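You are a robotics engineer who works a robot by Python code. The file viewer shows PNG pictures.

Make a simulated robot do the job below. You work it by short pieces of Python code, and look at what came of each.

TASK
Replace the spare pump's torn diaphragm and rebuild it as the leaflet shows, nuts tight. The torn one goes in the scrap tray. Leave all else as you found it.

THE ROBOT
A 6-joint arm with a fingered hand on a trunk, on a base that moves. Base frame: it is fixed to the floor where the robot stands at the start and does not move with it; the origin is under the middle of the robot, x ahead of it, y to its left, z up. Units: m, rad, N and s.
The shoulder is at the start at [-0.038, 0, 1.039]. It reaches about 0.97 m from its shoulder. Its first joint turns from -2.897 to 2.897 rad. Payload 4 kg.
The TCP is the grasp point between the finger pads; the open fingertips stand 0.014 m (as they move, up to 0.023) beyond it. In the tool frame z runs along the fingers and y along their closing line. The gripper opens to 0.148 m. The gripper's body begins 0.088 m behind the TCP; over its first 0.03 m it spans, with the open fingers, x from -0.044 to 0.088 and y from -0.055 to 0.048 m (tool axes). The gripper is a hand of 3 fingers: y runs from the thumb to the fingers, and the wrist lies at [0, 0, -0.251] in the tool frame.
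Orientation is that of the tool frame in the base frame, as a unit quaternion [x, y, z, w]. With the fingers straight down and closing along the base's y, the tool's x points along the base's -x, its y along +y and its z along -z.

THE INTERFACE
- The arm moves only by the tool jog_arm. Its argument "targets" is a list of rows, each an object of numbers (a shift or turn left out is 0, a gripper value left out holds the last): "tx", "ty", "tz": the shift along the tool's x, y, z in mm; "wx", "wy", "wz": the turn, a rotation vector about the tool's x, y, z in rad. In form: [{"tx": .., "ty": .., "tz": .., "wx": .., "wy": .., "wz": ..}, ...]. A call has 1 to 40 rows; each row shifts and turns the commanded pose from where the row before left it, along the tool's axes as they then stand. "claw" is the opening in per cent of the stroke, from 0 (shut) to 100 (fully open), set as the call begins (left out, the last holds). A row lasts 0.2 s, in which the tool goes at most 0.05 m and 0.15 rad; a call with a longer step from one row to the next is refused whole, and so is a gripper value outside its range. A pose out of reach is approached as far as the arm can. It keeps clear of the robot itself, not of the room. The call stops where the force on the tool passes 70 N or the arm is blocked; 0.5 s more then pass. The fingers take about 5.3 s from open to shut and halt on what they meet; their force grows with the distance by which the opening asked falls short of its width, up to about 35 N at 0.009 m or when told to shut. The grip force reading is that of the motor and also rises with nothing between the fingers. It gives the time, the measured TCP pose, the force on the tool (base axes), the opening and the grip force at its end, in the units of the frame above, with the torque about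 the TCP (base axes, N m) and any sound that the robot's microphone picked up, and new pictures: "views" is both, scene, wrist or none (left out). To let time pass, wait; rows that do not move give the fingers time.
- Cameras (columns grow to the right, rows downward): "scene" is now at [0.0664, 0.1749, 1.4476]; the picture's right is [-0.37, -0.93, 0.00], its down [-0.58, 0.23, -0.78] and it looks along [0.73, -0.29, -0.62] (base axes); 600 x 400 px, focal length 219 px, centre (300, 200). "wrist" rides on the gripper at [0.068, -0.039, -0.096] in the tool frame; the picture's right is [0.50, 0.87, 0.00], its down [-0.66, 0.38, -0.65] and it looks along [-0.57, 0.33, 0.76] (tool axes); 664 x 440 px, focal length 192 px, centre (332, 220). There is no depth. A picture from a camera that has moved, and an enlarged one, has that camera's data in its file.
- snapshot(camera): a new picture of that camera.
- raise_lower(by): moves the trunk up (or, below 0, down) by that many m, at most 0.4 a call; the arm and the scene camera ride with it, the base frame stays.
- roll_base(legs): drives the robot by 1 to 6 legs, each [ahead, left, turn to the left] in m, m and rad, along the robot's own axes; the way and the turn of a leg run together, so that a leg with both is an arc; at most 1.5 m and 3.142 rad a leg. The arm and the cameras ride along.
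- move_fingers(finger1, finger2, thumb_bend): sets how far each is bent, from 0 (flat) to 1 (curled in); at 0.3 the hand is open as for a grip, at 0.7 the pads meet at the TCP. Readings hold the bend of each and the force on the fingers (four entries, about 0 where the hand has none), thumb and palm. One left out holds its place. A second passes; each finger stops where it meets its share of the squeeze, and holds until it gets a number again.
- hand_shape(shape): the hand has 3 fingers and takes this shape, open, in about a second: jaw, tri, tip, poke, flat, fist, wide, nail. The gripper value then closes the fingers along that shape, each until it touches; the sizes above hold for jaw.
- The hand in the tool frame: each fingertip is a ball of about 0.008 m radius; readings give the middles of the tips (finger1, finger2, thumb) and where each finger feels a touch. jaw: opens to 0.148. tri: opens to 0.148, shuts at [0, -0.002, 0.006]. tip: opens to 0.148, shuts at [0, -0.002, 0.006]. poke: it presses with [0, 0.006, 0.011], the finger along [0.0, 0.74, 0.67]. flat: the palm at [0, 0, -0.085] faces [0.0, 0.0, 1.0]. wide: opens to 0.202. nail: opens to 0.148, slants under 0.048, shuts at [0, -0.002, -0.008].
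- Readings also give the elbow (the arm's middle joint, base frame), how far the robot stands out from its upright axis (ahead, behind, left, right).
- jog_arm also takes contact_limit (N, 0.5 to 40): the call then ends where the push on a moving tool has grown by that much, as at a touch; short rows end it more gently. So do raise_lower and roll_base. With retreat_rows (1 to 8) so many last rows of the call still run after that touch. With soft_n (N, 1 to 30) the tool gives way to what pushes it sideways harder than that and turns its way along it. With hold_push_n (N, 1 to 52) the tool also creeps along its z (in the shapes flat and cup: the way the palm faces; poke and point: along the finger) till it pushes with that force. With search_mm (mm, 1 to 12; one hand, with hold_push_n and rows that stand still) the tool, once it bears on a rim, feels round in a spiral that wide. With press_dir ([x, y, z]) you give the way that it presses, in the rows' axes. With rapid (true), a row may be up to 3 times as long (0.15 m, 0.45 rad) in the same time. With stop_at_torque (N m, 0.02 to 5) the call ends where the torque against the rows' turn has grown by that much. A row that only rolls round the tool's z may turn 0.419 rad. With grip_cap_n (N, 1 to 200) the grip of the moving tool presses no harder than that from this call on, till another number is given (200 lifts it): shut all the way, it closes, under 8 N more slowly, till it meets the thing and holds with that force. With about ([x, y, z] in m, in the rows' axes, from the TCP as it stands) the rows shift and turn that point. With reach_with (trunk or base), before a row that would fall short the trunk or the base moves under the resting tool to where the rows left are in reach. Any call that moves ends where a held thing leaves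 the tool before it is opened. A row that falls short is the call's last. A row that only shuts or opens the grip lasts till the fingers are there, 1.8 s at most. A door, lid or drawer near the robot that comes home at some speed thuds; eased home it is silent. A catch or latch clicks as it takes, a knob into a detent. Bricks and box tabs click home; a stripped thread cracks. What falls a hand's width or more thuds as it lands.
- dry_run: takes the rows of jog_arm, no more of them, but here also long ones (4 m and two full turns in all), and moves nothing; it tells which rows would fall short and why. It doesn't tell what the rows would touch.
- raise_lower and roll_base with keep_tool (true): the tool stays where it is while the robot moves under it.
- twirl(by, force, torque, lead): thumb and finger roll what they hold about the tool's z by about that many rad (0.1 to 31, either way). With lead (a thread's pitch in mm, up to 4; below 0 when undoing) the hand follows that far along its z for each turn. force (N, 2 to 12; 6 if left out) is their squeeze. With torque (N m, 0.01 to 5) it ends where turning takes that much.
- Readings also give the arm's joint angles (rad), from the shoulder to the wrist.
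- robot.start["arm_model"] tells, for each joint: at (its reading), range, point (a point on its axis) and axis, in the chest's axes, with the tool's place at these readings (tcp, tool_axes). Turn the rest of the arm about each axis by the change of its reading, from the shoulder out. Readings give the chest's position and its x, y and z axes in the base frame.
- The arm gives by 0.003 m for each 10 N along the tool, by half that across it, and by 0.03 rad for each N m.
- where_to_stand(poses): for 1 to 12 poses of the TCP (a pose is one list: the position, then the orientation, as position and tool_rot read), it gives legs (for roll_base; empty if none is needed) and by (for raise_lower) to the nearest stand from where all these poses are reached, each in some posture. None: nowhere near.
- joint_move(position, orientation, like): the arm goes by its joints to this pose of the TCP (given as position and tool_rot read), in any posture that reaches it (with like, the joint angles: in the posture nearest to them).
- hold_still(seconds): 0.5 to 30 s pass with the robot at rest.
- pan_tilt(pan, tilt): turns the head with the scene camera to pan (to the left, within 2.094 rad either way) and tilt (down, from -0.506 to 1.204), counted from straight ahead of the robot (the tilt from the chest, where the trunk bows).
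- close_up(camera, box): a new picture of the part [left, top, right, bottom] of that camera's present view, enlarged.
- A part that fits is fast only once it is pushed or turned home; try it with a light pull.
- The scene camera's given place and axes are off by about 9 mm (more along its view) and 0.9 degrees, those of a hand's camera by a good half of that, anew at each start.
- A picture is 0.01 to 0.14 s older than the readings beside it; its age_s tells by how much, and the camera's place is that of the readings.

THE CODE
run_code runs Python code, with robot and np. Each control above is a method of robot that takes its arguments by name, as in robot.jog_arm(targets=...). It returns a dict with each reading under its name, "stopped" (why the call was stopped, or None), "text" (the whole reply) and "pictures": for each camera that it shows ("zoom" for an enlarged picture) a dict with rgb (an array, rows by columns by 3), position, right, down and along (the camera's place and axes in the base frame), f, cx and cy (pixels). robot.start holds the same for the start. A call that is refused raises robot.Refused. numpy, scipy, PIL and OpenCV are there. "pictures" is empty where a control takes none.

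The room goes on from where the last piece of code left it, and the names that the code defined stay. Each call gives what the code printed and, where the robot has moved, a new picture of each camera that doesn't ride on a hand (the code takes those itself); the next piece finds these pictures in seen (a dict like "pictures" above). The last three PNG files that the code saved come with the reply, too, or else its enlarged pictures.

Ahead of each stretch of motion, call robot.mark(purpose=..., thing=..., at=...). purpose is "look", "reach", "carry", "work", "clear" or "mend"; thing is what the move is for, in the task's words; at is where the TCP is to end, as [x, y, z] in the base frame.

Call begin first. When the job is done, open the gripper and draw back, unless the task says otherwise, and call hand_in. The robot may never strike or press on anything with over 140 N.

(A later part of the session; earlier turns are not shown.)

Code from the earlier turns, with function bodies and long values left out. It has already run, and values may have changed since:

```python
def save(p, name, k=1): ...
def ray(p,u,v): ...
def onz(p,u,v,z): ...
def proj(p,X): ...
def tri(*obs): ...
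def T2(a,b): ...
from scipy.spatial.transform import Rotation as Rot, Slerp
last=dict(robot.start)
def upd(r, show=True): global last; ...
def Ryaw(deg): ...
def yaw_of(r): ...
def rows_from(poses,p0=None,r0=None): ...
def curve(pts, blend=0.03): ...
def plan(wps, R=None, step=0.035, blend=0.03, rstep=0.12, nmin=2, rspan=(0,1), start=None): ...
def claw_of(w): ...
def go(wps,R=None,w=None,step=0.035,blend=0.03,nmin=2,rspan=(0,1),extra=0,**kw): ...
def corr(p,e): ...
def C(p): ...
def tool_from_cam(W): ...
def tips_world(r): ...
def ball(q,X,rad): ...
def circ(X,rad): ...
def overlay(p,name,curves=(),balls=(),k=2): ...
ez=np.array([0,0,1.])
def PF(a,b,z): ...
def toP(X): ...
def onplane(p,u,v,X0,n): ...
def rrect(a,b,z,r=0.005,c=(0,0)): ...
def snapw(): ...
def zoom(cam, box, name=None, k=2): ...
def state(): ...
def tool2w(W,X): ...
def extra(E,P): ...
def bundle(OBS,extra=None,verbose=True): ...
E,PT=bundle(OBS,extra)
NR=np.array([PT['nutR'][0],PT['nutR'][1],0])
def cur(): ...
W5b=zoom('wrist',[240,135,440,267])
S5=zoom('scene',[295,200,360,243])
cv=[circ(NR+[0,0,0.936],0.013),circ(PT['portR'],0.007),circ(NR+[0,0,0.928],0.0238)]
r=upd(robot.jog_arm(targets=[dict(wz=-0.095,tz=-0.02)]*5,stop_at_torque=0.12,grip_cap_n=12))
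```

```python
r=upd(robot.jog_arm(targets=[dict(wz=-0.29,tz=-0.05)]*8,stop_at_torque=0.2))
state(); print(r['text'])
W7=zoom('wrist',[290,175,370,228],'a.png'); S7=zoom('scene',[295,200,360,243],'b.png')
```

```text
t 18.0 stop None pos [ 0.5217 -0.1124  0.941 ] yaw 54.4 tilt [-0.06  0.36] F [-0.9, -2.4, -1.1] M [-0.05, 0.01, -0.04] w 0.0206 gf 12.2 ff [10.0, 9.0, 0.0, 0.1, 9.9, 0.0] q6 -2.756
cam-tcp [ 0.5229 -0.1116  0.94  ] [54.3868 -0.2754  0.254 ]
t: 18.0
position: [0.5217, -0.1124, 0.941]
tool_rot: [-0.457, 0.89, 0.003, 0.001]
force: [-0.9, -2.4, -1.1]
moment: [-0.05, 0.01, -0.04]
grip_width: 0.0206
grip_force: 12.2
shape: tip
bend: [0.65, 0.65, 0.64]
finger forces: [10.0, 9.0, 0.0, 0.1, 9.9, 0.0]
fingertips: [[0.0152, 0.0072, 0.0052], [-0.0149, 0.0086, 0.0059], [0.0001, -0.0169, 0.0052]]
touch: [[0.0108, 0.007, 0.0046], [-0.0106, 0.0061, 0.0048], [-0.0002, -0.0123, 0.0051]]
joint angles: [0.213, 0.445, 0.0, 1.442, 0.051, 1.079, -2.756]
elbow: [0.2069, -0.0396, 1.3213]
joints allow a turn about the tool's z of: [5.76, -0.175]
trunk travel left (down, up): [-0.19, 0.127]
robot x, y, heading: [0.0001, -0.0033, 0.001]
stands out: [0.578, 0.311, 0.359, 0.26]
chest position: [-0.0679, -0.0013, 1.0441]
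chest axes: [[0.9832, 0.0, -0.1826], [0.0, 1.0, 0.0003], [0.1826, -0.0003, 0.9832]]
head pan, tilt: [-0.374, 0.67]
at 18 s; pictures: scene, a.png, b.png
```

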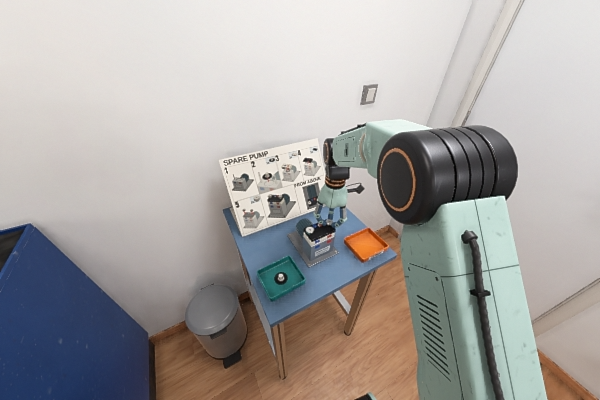

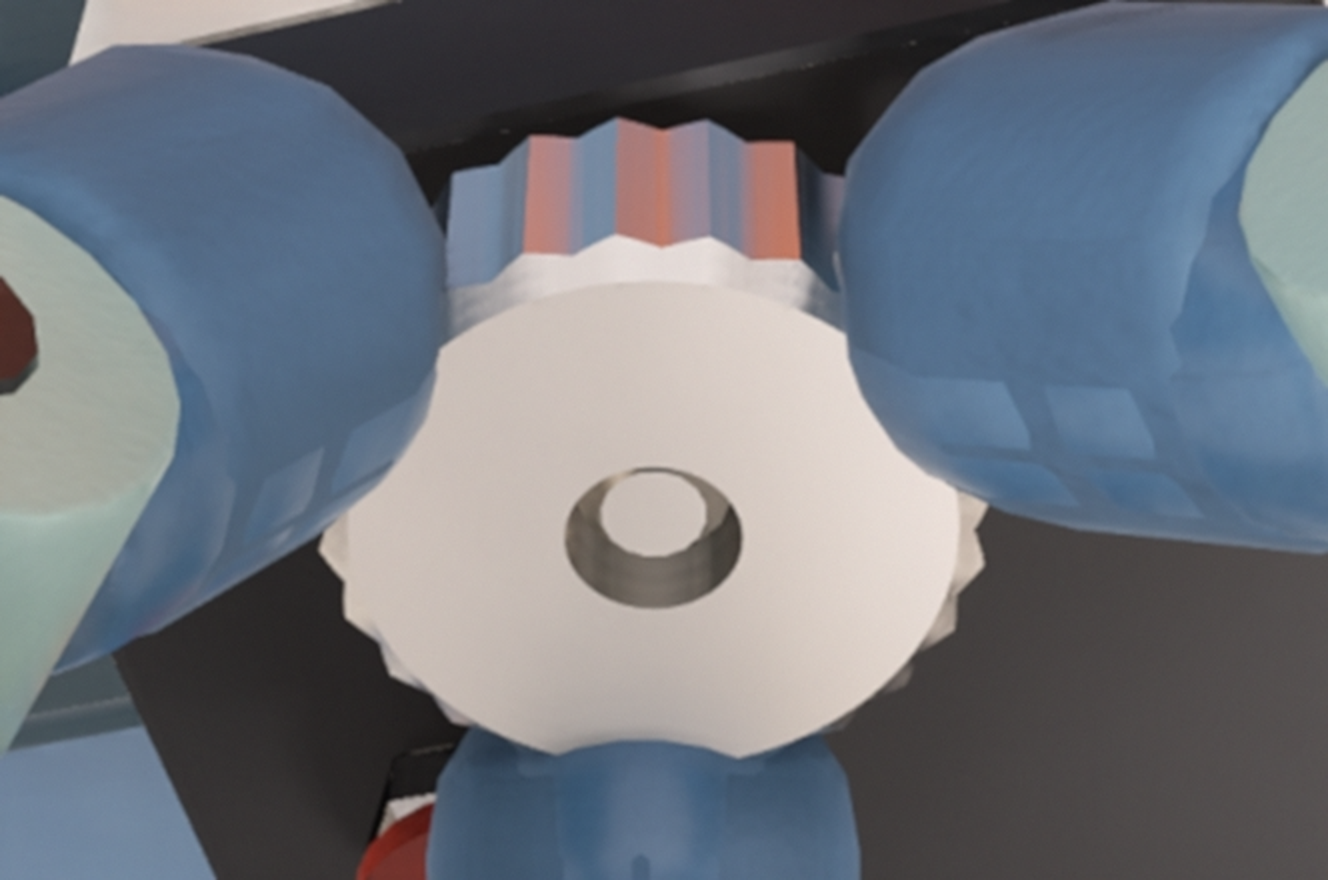

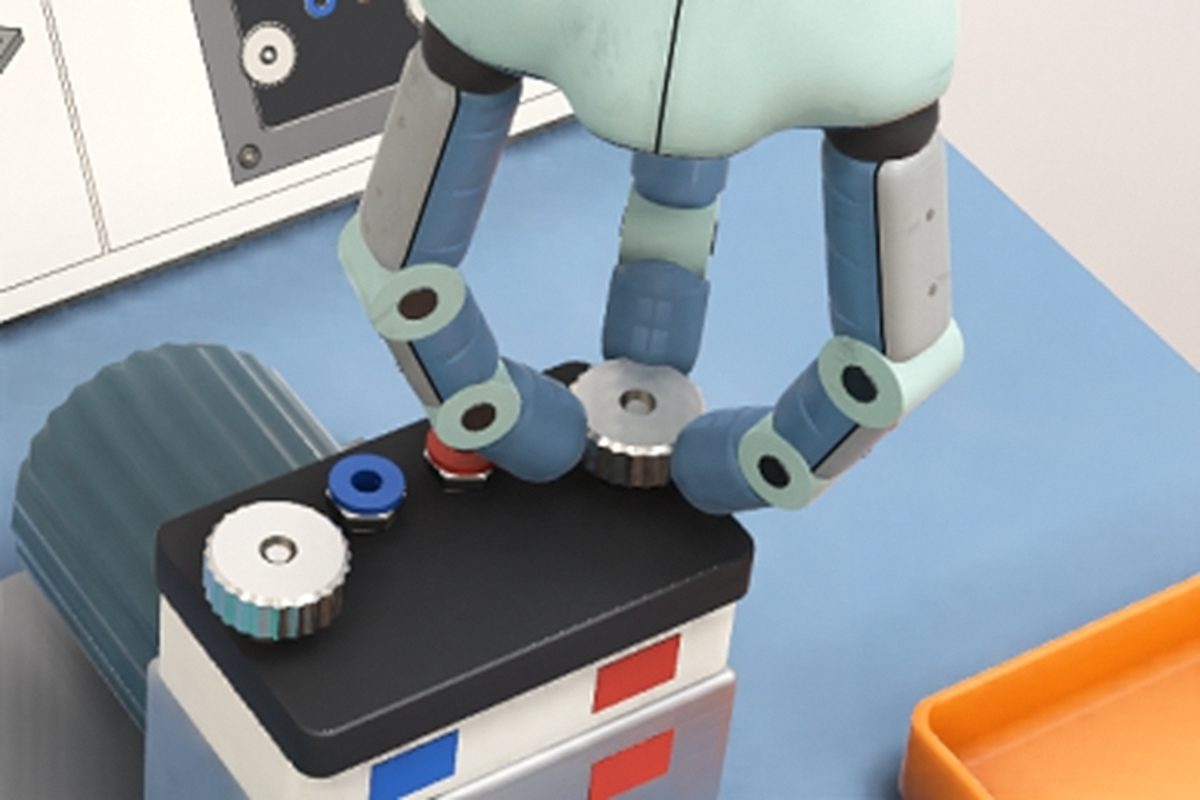

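```python
def spin_rows(ang,n,pfun,p0,R0_):
    # roll about the tool z by ang, eased at both ends; pfun(e) gives the position
    wgt=np.ones(n); 
    if n>4: wgt[0]=wgt[-1]=0.5
    e=np.cumsum(wgt)/wgt.sum()
    poses=[(pfun(x),R0_*Rot.from_rotvec([0,0,ang*x])) for x in e]
    rows=rows_from(poses,p0,R0_)
    for q in rows: q['wx']=0.; q['wy']=0.
    return rows
def nrows(ang,rate=0.4): return int(np.ceil(abs(ang)/rate))+1
def q6(): return last['joint angles'][-1]
def rewind(target,q6_to,hop=0.003,w=0.031):
    p0,R=cur(); ang=q6_to-q6()
    rows=[dict(tx=0.)]+spin_rows(ang,nrows(ang),lambda e:p0+(target-p0)*e+ez*hop*min(1,e/0.1,(1-e)/0.12),p0,R)
    return upd(robot.jog_arm(targets=rows,claw=claw_of(w)))
def shut(cap,n=1):
    return upd(robot.jog_arm(targets=[dict(tx=0.)]*n,claw=0,grip_cap_n=cap))
def stroke(q6_to,dz,tq=0.2,rate=0.4,tail=0,**kw):
    p0,R=cur(); ang=q6_to-q6()
    rows=spin_rows(ang,nrows(ang,rate),lambda e:p0+ez*dz*e,p0,R)+[dict(tx=0.)]*tail
    if tq: kw['stop_at_torque']=tq
    r=upd(robot.jog_arm(targets=rows,**kw)); print('   mean F',r.get('mean force'),'touch',r.get('touch'), 'sound', r.get('sound'))
    return r
NR=np.array([0.5223,-0.1112,0])
turnsR=221/360
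r=rewind(NR+[0,0,0.9398],2.85)
state(); zoom('wrist',[290,175,370,228],'a.png',1)
r=shut(12); print(r.get('touch'))
zoom('wrist',[290,175,370,228],'b.png',1)
if r['grip_force']>5 and abs(r['grip_width']-0.022)<0.004 and np.linalg.norm(r['force'])<8:
    r=stroke(-2.85,0.0018,tail=3); turnsR+=5.7/2/np.pi
    state(); zoom('wrist',[290,175,370,228],'c.png',1)
```

```text
Traceback (most recent call last):
  File "code20", line 27, in <module>
    r=rewind(NR+[0,0,0.9398],2.85)
  File "code20", line 16, in rewind
    return upd(robot.jog_arm(targets=rows,claw=claw_of(w)))
               ~~~~~~~~~~~~~^^^^^^^^^^^^^^^^^^^^^^^^^^^^^^
Refused: row 3 steps farther than a row can; nothing moved
at 18 s; pictures: scene
```

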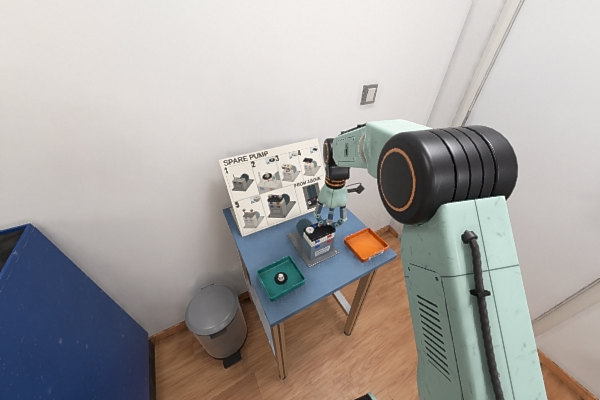

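```python
def rewind(target,q6_to,hop=0.003,w=0.031):
    p0,R=cur(); ang=q6_to-q6(); s=np.sign(ang)*0.14
    n=int(np.ceil((abs(ang)-0.28)/0.41))
    A=np.r_[s,s+(ang-2*s)*np.arange(1,n+1)/n,ang]
    poses=[(p0+(target-p0)*a/ang+ez*(hop if i<len(A)-1 else 0),R*Rot.from_rotvec([0,0,a])) for i,a in enumerate(A)]
    rows=rows_from(poses,p0,R)
    for q in rows: q['wx']=0.; q['wy']=0.
    return upd(robot.jog_arm(targets=[dict(tx=0.)]+rows,claw=claw_of(w)))
r=rewind(NR+[0,0,0.9398],2.85)
state(); zoom('wrist',[290,175,370,228],'a.png',1)
r=shut(12); print(r.get('touch'))
zoom('wrist',[290,175,370,228],'b.png',1)
if r['grip_force']>5 and abs(r['grip_width']-0.022)<0.004 and np.linalg.norm(r['force'])<8:
    r=stroke(-2.85,0.0018,tail=3); turnsR+=5.7/2/np.pi
    state(); zoom('wrist',[290,175,370,228],'c.png',1)
```

```text
t 22.9 stop None pos [ 0.5233 -0.1103  0.9398] yaw 93.2 tilt [0.16 0.17] F [0.1, -0.1, -0.9] M [0.02, -0.01, 0.0] w 0.031 gf 0.1 ff [0.0, 0.0, 0.0, 0.0, 0.0, 0.1] q6 2.855
cam-tcp [ 0.5236 -0.1105  0.9395] [93.2059 -0.2374 -0.1235]
t 24.0 stop None pos [ 0.523  -0.1105  0.9395] yaw 93.2 tilt [0.16 0.17] F [-0.9, -0.7, 1.0] M [0.04, -0.01, 0.0] w 0.0211 gf 8.2 ff [7.5, 7.1, 0.1, 0.0, 6.1, 0.0] q6 2.855
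[[0.0124, 0.0063, 0.0045], [-0.0101, 0.0057, 0.006], [0.0002, -0.0105, 0.0047]]
t 28.5 stop None pos [ 0.5227 -0.1113  0.9407] yaw 60.0 tilt [0.26 0.02] F [-1.0, -0.7, -4.1] M [0.01, -0.01, -0.05] w 0.0202 gf 12.0 ff [11.2, 10.3, 0.1, 0.0, 9.3, 0.0] q6 -2.845
   mean F [-0.85, 0.11, -1.32] touch [[0.0126, 0.0057, 0.0059], [-0.0102, 0.0055, 0.0052], [-0.0001, -0.0111, 0.0046]] sound None
cam-tcp [ 0.5233 -0.1108  0.9406] [59.9597 -0.1206 -0.2105]
at 28 s; pictures: scene, a.png, b.png, c.png
```

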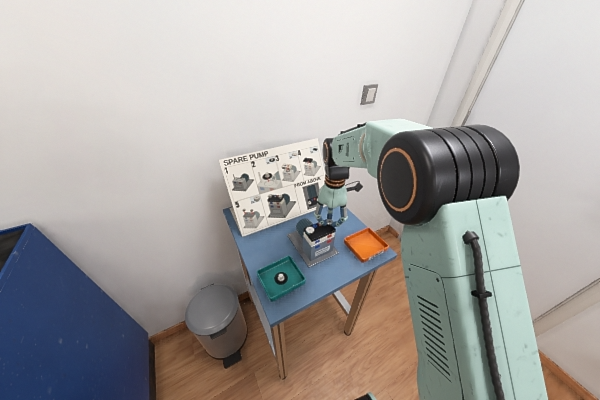

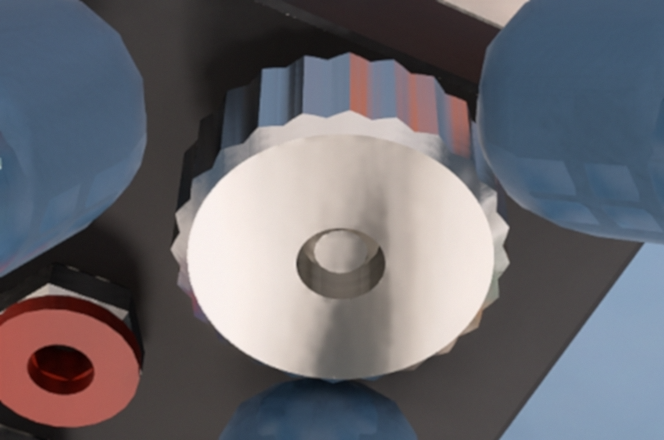

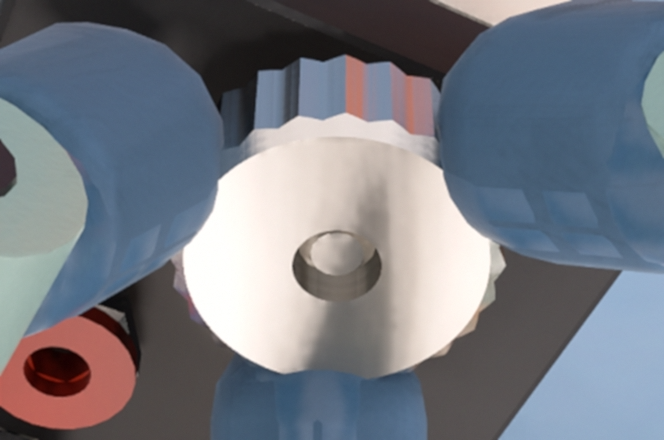

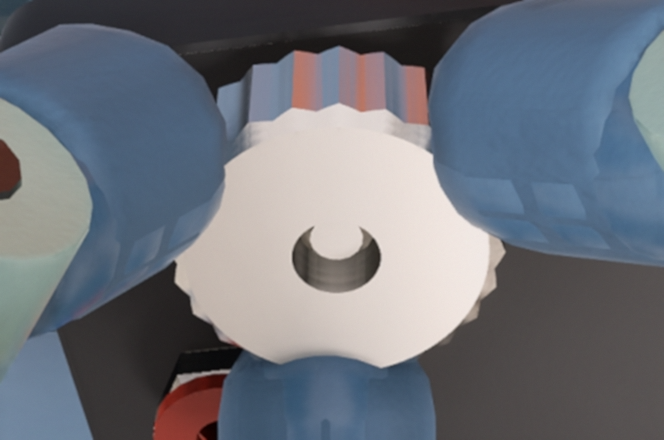

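```python
def undo_cycle(N,turns,dz=0.0027,names=('a.png','b.png')):
    r=rewind(N+[0,0,0.9385+0.001*turns],2.85,hop=max(0,0.004-0.001*turns))
    r=shut(12)
    zoom('wrist',[290,175,370,228],names[0],1)
    assert r['grip_force']>4 and abs(r['grip_width']-0.022)<0.004 and np.linalg.norm(r['force'])<8
    r=stroke(-2.85,dz,tail=3)
    state(); zoom('wrist',[290,175,370,228],names[1],1)
    return turns+5.7/2/np.pi
turnsR=undo_cycle(NR,turnsR); print(turnsR)
zoom('scene',[295,200,360,243],'c.png',1);
```

```text
t 33.6 stop None pos [ 0.5225 -0.1115  0.9405] yaw 93.9 tilt [0.16 0.01] F [-1.3, 0.6, 0.0] M [-0.02, -0.03, -0.02] w 0.03 gf 0.0 ff [0.0, 0.1, 0.0, 0.0, 0.0, 0.1] q6 2.843
t 34.6 stop None pos [ 0.5226 -0.1116  0.9404] yaw 93.9 tilt [0.16 0.01] F [-0.5, 0.1, 0.6] M [0.01, -0.03, -0.01] w 0.0197 gf 8.8 ff [6.9, 6.5, 0.0, 0.0, 6.7, 0.0] q6 2.843
t 38.7 stop None pos [ 0.5226 -0.1119  0.9424] yaw 60.3 tilt [0.2  0.12] F [-0.2, -1.4, -2.6] M [0.01, -0.01, -0.03] w 0.0194 gf 11.5 ff [12.1, 9.6, 0.1, 0.0, 9.4, 0.0] q6 -2.852
   mean F [-1.0, -1.05, -3.42] touch [[0.0113, 0.0057, 0.0056], [-0.0104, 0.0072, 0.0059], [0.0005, -0.012, 0.0065]] sound None
cam-tcp [ 0.5227 -0.1111  0.9428] [60.2456 -0.251  -0.1028]
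2.4282552401364956
at 39 s; pictures: scene, a.png, b.png, c.png
```

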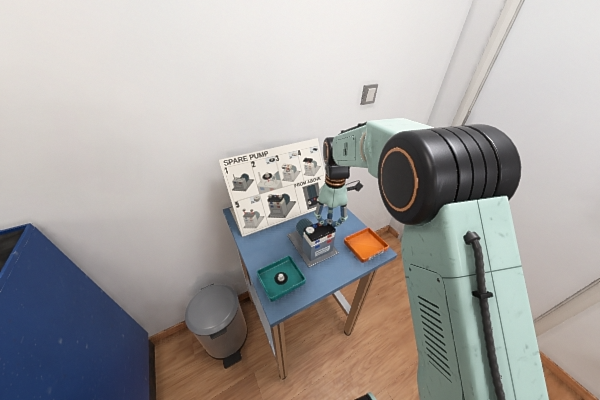

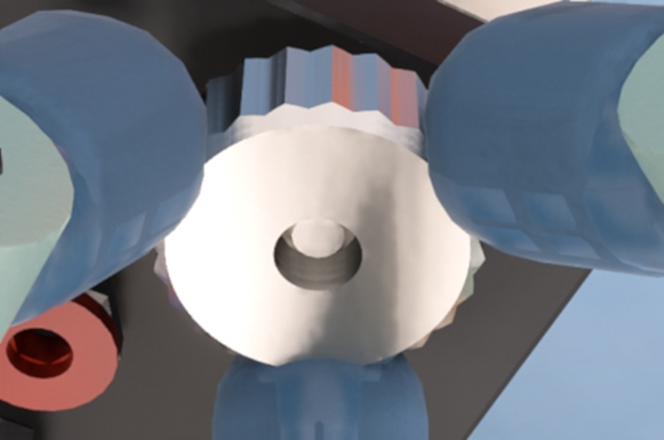

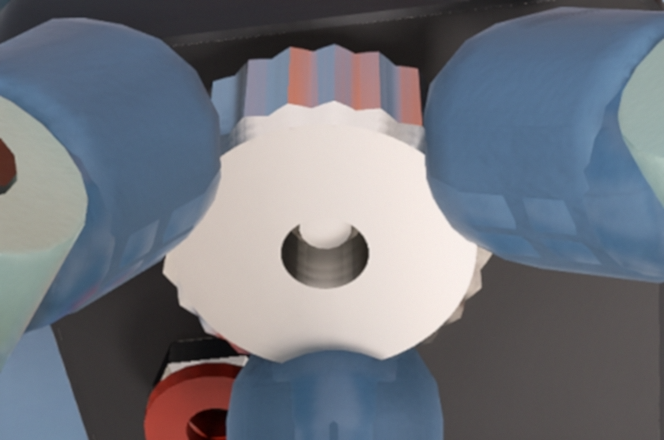

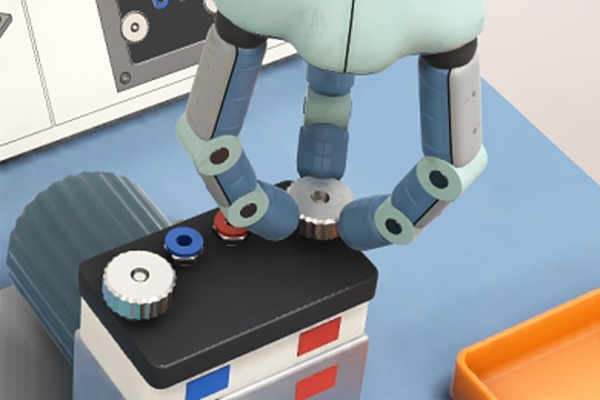

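```python
NR=np.array([0.5222,-0.1113,0])
for i in range(3):
    turnsR=undo_cycle(NR,turnsR); print('turns',turnsR)
    if last['mean force'][2]>-1.8 or last['stopped']: break
zoom('scene',[295,200,360,243],'c.png',1);
```

```text
t 43.2 stop None pos [ 0.523  -0.1117  0.9418] yaw 93.1 tilt [0.32 0.17] F [0.5, 0.2, 0.0] M [-0.04, 0.03, 0.03] w 0.03 gf 0.2 ff [0.0, 0.0, 0.0, 0.0, 0.1, 0.1] q6 2.854
t 44.1 stop None pos [ 0.5229 -0.1118  0.9415] yaw 93.2 tilt [0.07 0.25] F [0.2, 0.4, 0.1] M [0.03, 0.01, -0.04] w 0.0201 gf 12.3 ff [8.9, 9.4, 0.1, 0.0, 9.6, 0.0] q6 2.85
t 48.0 stop None pos [ 0.5217 -0.1106  0.9426] yaw 60.3 tilt [-0.02  0.26] F [-1.4, -1.2, -2.6] M [-0.04, 0.0, -0.04] w 0.0201 gf 11.7 ff [11.2, 9.4, 0.0, 0.1, 10.4, 0.0] q6 -2.852
   mean F [-1.79, -2.02, -3.28] touch [[0.0114, 0.0055, 0.006], [-0.0103, 0.007, 0.0064], [0.0, -0.0127, 0.0056]] sound None
cam-tcp [ 0.5223 -0.1113  0.9426] [60.1873 -0.2329  0.1293]
turns 3.335438415760299
t 52.9 stop None pos [ 0.5218 -0.1102  0.943 ] yaw 93.0 tilt [0.16 0.17] F [0.1, -0.6, -0.2] M [0.01, 0.04, 0.0] w 0.0295 gf 0.0 ff [0.1, 0.0, 0.0, 0.1, 0.0, 0.1] q6 2.859
t 54.1 stop None pos [ 0.5218 -0.1103  0.9427] yaw 93.2 tilt [0.08 0.08] F [-0.8, -0.2, -0.2] M [-0.02, -0.04, -0.04] w 0.0207 gf 8.4 ff [8.0, 7.8, 0.1, 0.0, 8.0, 0.0] q6 2.855
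t 58.1 stop None pos [ 0.5217 -0.1122  0.947 ] yaw 60.0 tilt [-0.06  0.1 ] F [0.0, -0.1, -0.6] M [0.01, 0.02, -0.01] w 0.0209 gf 8.7 ff [9.5, 9.3, 0.1, 0.0, 9.7, 0.0] q6 -2.847
   mean F [0.05, 0.06, -0.4] touch [[0.0124, 0.0051, 0.0067], [-0.0086, 0.0059, 0.0056], [0.0003, -0.0128, 0.0054]] sound None
cam-tcp [ 0.5224 -0.1118  0.9469] [59.9812 -0.0784  0.0884]
turns 4.242621591384102
at 58 s; pictures: scene, a.png, b.png, c.png
```

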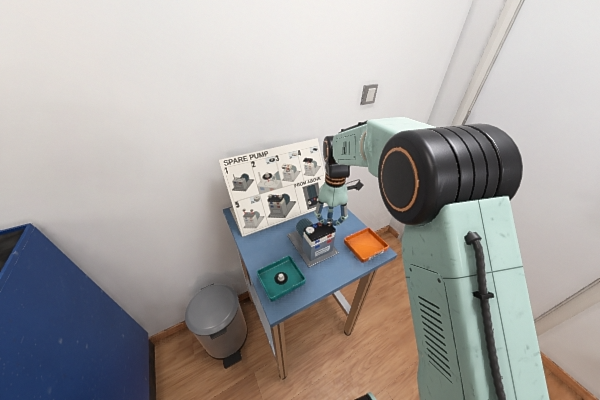

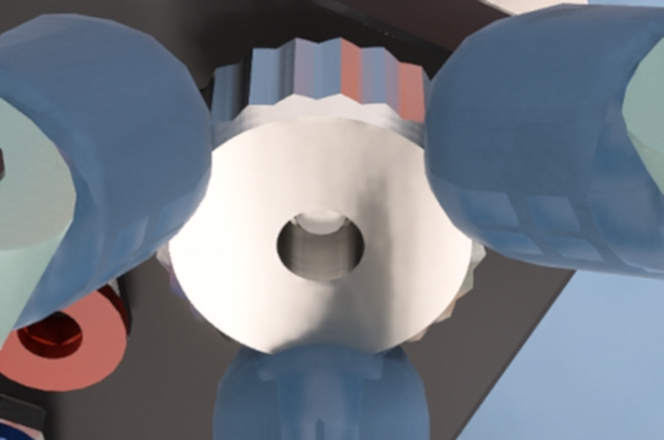

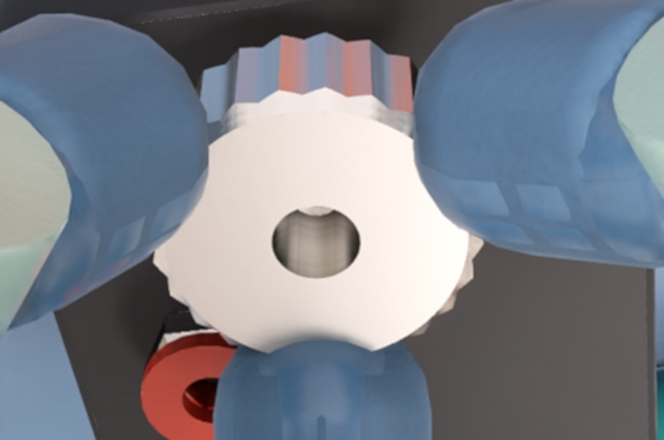

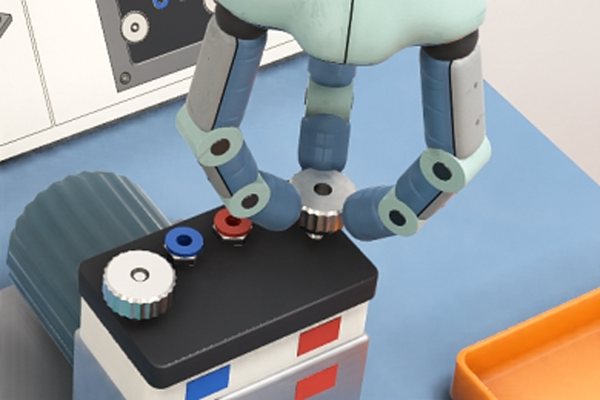

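```python
TH=7.6; ex=np.array([np.cos(np.radians(TH)),np.sin(np.radians(TH)),0]); ey=np.array([-ex[1],ex[0],0])
NR=np.array([0.5222,-0.1113,0]); PC=NR+0.038*ey; NL=NR+0.076*ey; print(PC,NL)
def plan(wps, R=None, step=0.035, blend=0.03, rstep=0.145, nmin=2, rspan=(0,1), start=None, dyaw=None):
    p0,r0=start or cur()
    if R is None: R=r0
    Cv=curve([p0]+list(wps),blend); s=np.r_[0,np.cumsum(np.linalg.norm(np.diff(Cv,axis=0),axis=1))]
    if dyaw is None: dyaw=0.
    Rb=Rot.from_euler('z',dyaw,degrees=True)
    rv=((Rb*r0).inv()*R).as_rotvec(); ang=np.linalg.norm(rv+np.array([0,0,-np.radians(dyaw)]))
    for n in range(nmin,41):
        u=np.arange(1,n+1)/n; e=0.25*u+0.75*(3*u**2-2*u**3)
        er=np.clip((u-rspan[0])/(rspan[1]-rspan[0]),0,1); er=0.75*er+0.25*(3*er**2-2*er**3)
        if np.max(np.diff(np.r_[0,e]))*s[-1]<=step and np.max(np.diff(np.r_[0,er]))*ang<=rstep: break
    P=np.stack([np.interp(e*s[-1],s,Cv[:,k]) for k in range(3)],1)
    return rows_from([(P[i], Rot.from_euler('z',dyaw*er[i],degrees=True)*r0*Rot.from_rotvec(rv*er[i])) for i in range(n)],p0,r0)
def yaw_unw():
    y=yaw_of(last); est=np.degrees(-1.592-last['joint angles'][0]-q6()); return y+360*np.round((est-y)/360)
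def go(wps,yaw=None,w=None,step=0.035,blend=0.03,nmin=2,rspan=(0,1),extra=0,pre=0,**kw):
    R=None if yaw is None else Ryaw(yaw); dy=None if yaw is None else yaw-yaw_unw()
    rows=[dict(tx=0.)]*pre+plan(wps,R,step,blend,nmin=nmin,rspan=rspan,dyaw=dy)+[dict(tx=0.)]*extra
    if w is not None: kw['claw']=claw_of(w)
    r=upd(robot.jog_arm(targets=rows,**kw))
    for k in ('mean force','sound'):
        if r.get(k): print('   ',k,r[k])
    return r
TR=PF(-0.102,-0.036,0); TL=PF(-0.102,0.036,0); YP=TH-90
robot.mark(purpose='carry',thing='right nut',at=[float(TR[0]),float(TR[1]),0.818])
p,_=cur()
r=go([p+[0,0,0.014]],step=0.005,contact_limit=5)
if not r['stopped']:
    WnR=zoom('wrist',[290,150,370,228],'a.png',1)
    r=go([NR+[0,0,0.975],TR+[0,0,0.975],TR+[0,0,0.83]],YP,blend=0.04)
    state(); W8=snapw(); save(W8,'b.png',2); zoom('scene',[270,205,390,295],'c.png')
```

```text
[ 0.5172 -0.0736  0.    ] [ 0.5121 -0.036   0.    ]
t 59.3 stop None pos [ 0.5223 -0.1114  0.9613] yaw 59.9 tilt [0.1  0.06] F [0.1, -0.3, 0.0] M [-0.02, 0.02, 0.02] w 0.0212 gf 8.0 ff [8.0, 8.0, 0.0, 0.0, 8.0, 0.0] q6 -2.845
t 63.7 stop None pos [ 0.4209 -0.1241  0.8285] yaw -82.1 tilt [-0.01  0.16] F [-0.4, -0.3, -0.8] M [0.0, 0.04, -0.05] w 0.021 gf 8.0 ff [7.8, 7.2, 0.0, 0.1, 7.6, 0.1] q6 -0.476
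cam-tcp [ 0.4217 -0.1239  0.829 ] [-82.1206   0.1819   0.0124]
at 64 s; pictures: scene, a.png, b.png, c.png
```

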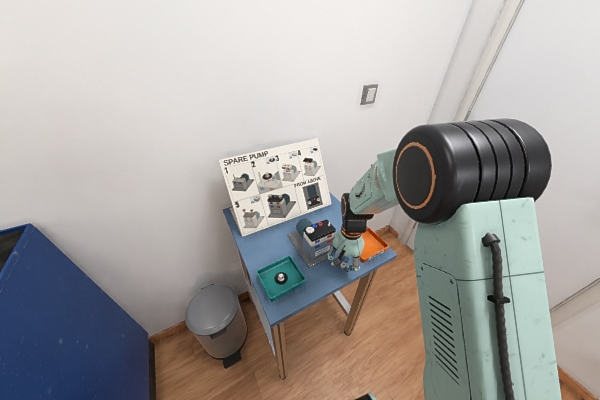

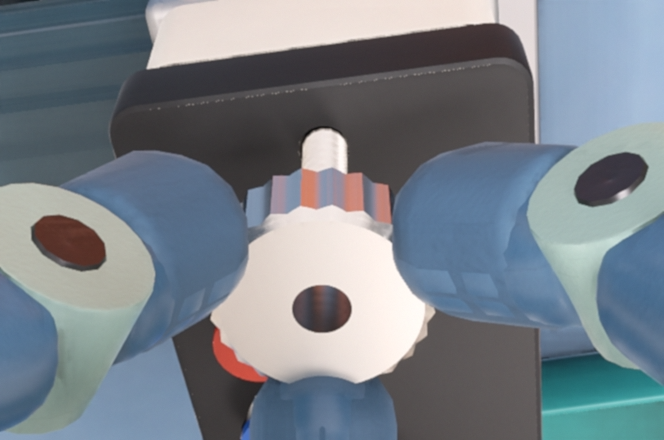

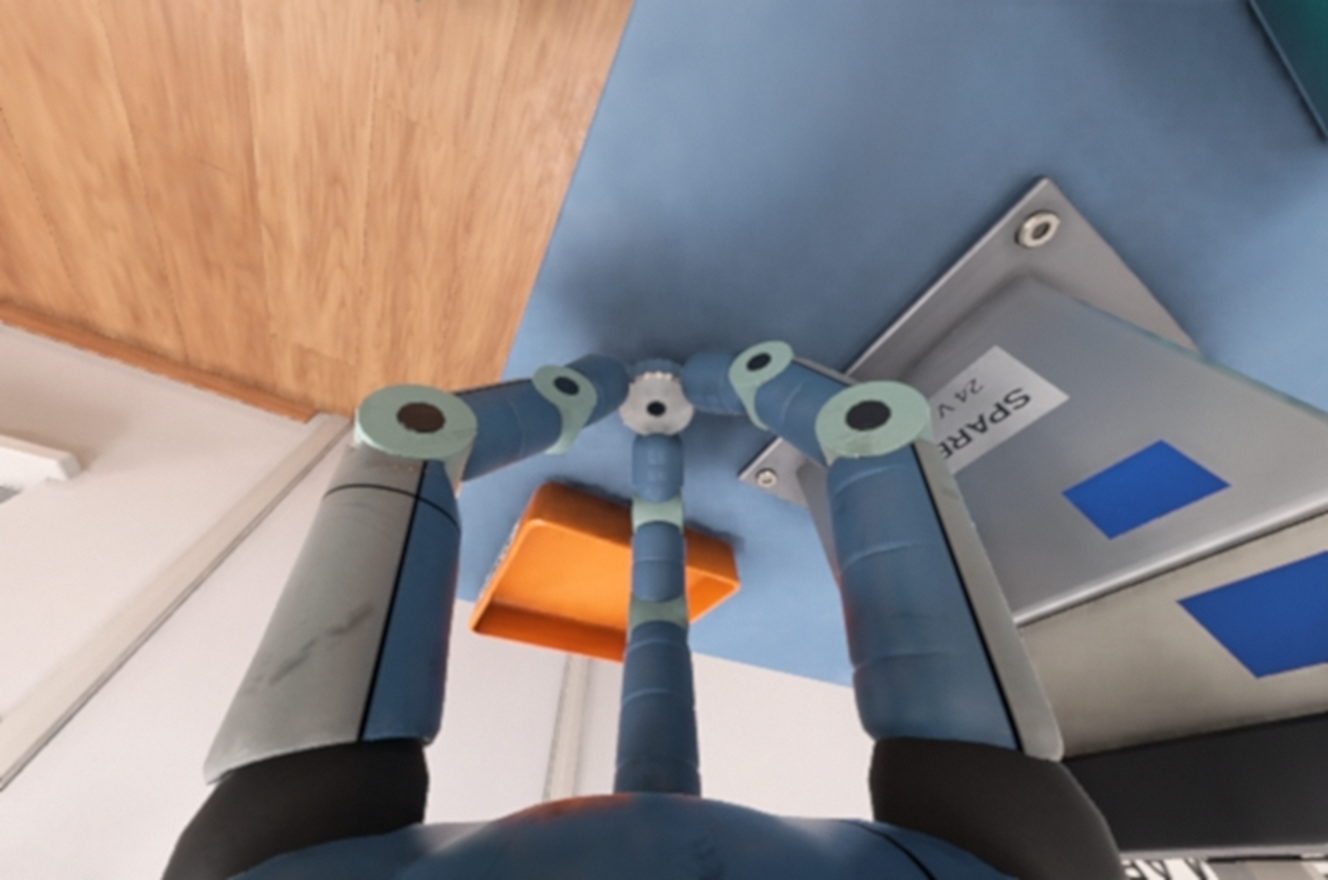

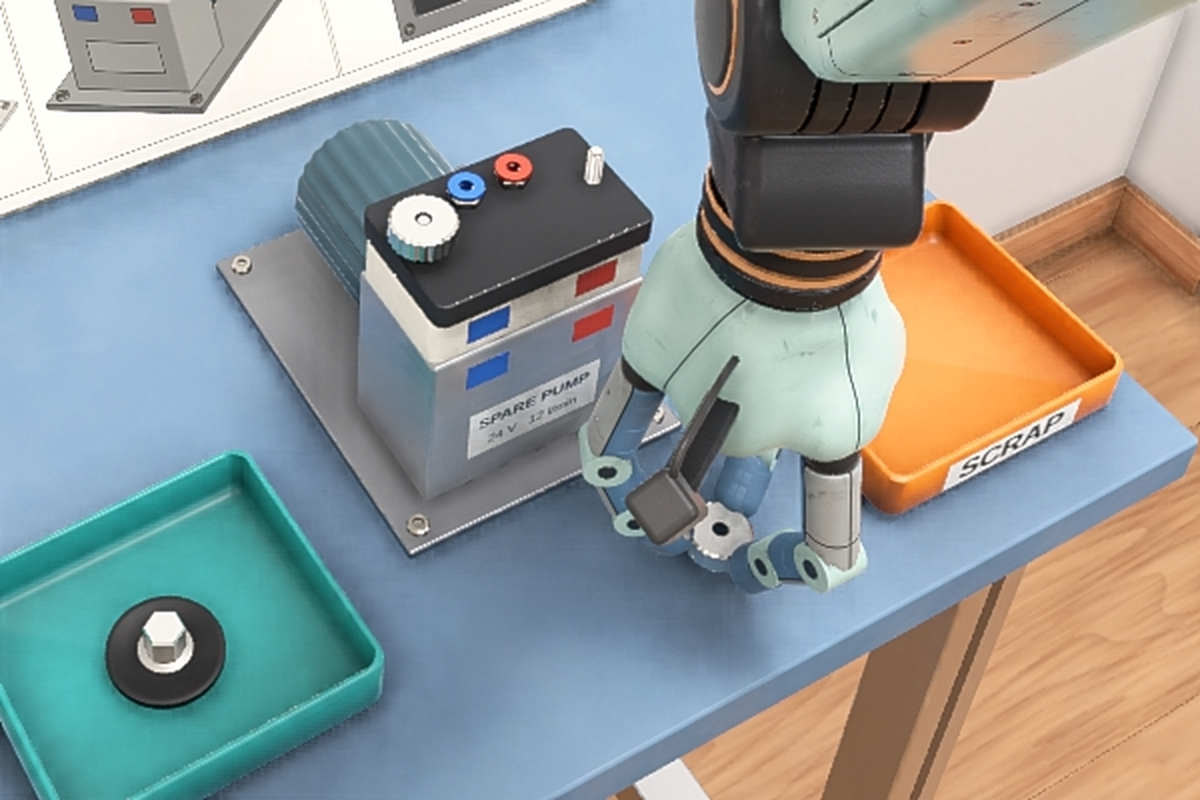

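```python
r=go([TR+[0,0,0.8135]],step=0.002,contact_limit=2.5)
p,_=state(); print(r['text'][:200])
zoom('wrist',[290,175,370,228],'a.png',1)
if r['stopped']:
    robot.mark(purpose='clear',thing='right nut',at=[float(x) for x in p])
    r=upd(robot.jog_arm(targets=[dict(tx=0.)],claw=claw_of(0.036)))
    WtR=zoom('wrist',[290,175,370,228],'b.png',1); pTR=cur()[0]
    robot.mark(purpose='reach',thing='left nut',at=[float(NL[0]),float(NL[1]),0.9395])
    r=go([TR+[0,0,0.975],NL+[0,0,0.975],NL+[0,0,0.955]],-261,blend=0.04,rspan=(0.08,1))
    state(); W9=zoom('wrist',[240,135,440,267],'c.png')
```

```text
t 65.8 stop stopped in row 8: the force on the tool changed by as much as was asked; the commanded pose now lies on the row's line, as far along as the tool got pos [ 0.421  -0.124   0.8221] yaw -81.9 tilt [-0.01  0.16] F [-0.1, -0.7, 1.3] M [0.04, 0.02, 0.02] w 0.0215 gf 9.5 ff [8.8, 9.4, 0.0, 0.0, 9.3, 0.0] q6 -0.48
cam-tcp [ 0.4219 -0.1239  0.8213] [-81.9289   0.1394   0.0515]
t: 65.8
position: [0.421, -0.124, 0.8221]
tool_rot: [0.655, 0.755, 0.001, -0.001]
force: [-0.1, -0.7, 1.3]
moment: [0.04, 0.02, 0.02]
grip_width: 0.0215
grip_force: 9.5
shape: tip
bend: [0.65, 0.66, 0
t 66.8 stop None pos [ 0.421  -0.124   0.8219] yaw -81.9 tilt [-0.09  0.08] F [0.2, -0.8, 0.9] M [0.05, 0.03, -0.01] w 0.0358 gf 0.0 ff [0.1, 0.0, 0.1, 0.0, 0.0, 0.0] q6 -0.482
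t 72.7 stop None pos [ 0.5107 -0.0355  0.9544] yaw 98.8 tilt [-0.09  0.07] F [0.5, 0.0, 0.8] M [-0.04, 0.01, 0.02] w 0.0358 gf 0.1 ff [0.1, 0.1, 0.1, 0.0, 0.1, 0.0] q6 2.915
cam-tcp [ 0.5113 -0.0352  0.9543] [98.7264 -0.0136  0.1165]
at 73 s; pictures: scene, a.png, b.png, c.png
```

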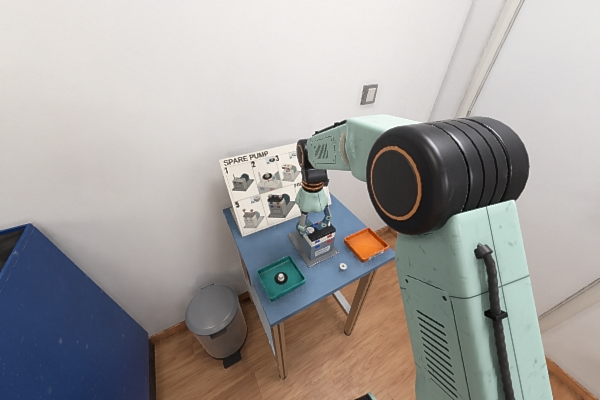

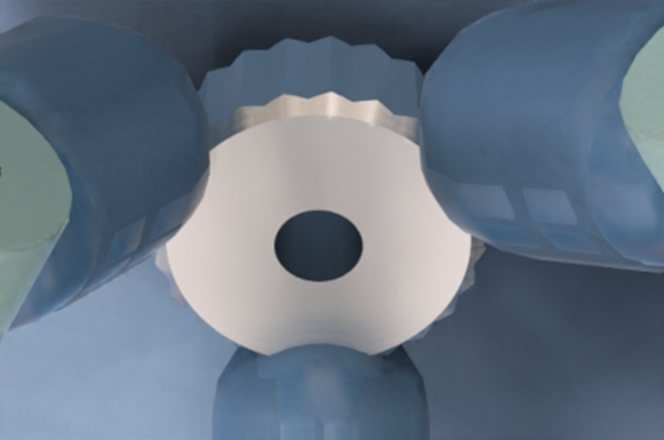

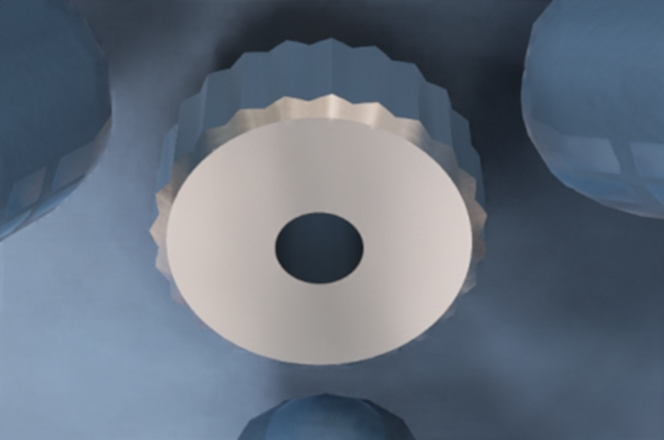

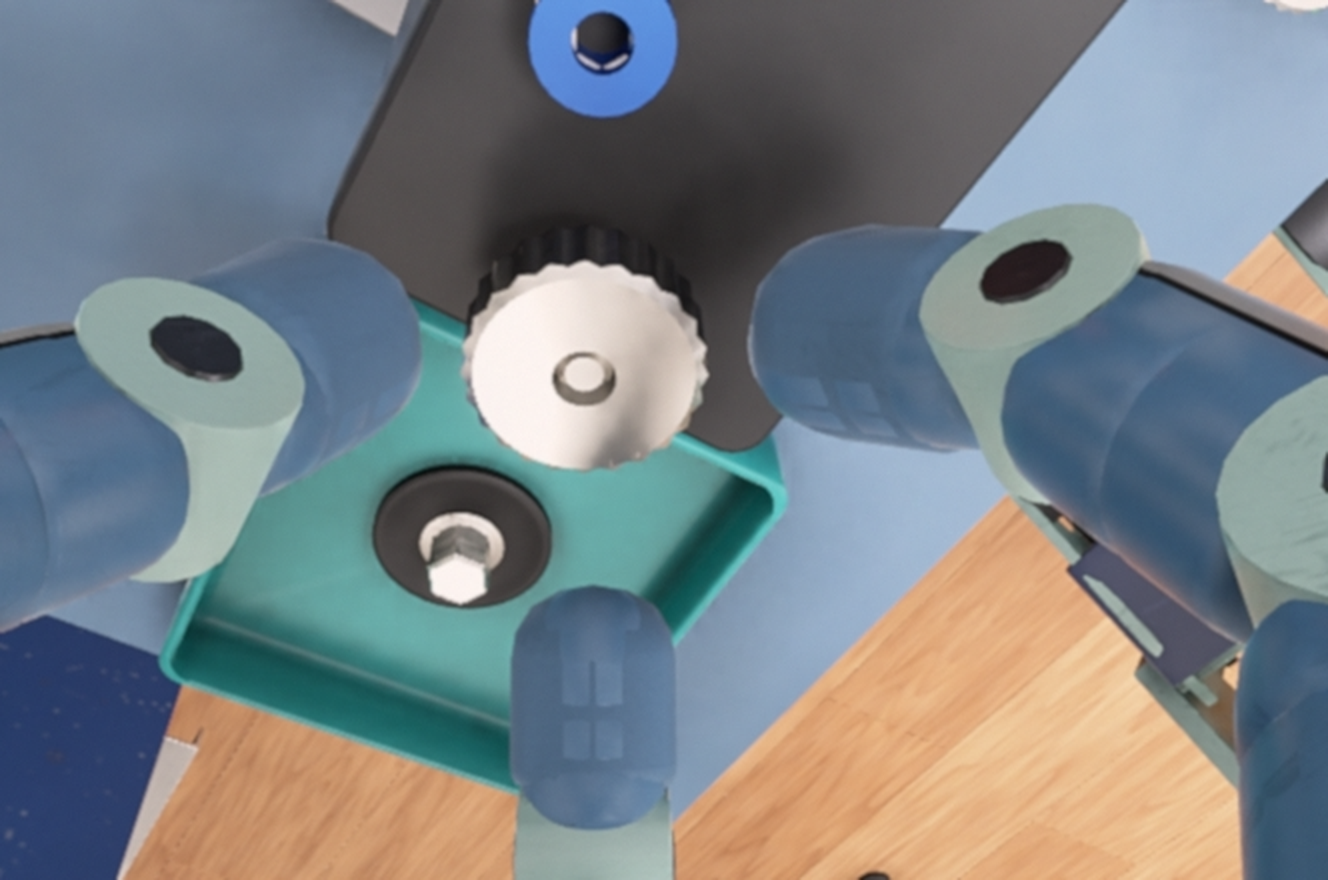

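```python
W9f=snapw(); save(W9f,'a.png',2)
W9a=zoom('wrist',[200,10,480,195],'b.png')
S9=zoom('scene',[270,205,390,295],'c.png')
```

```text
at 73 s; pictures: a.png, b.png, c.png
```

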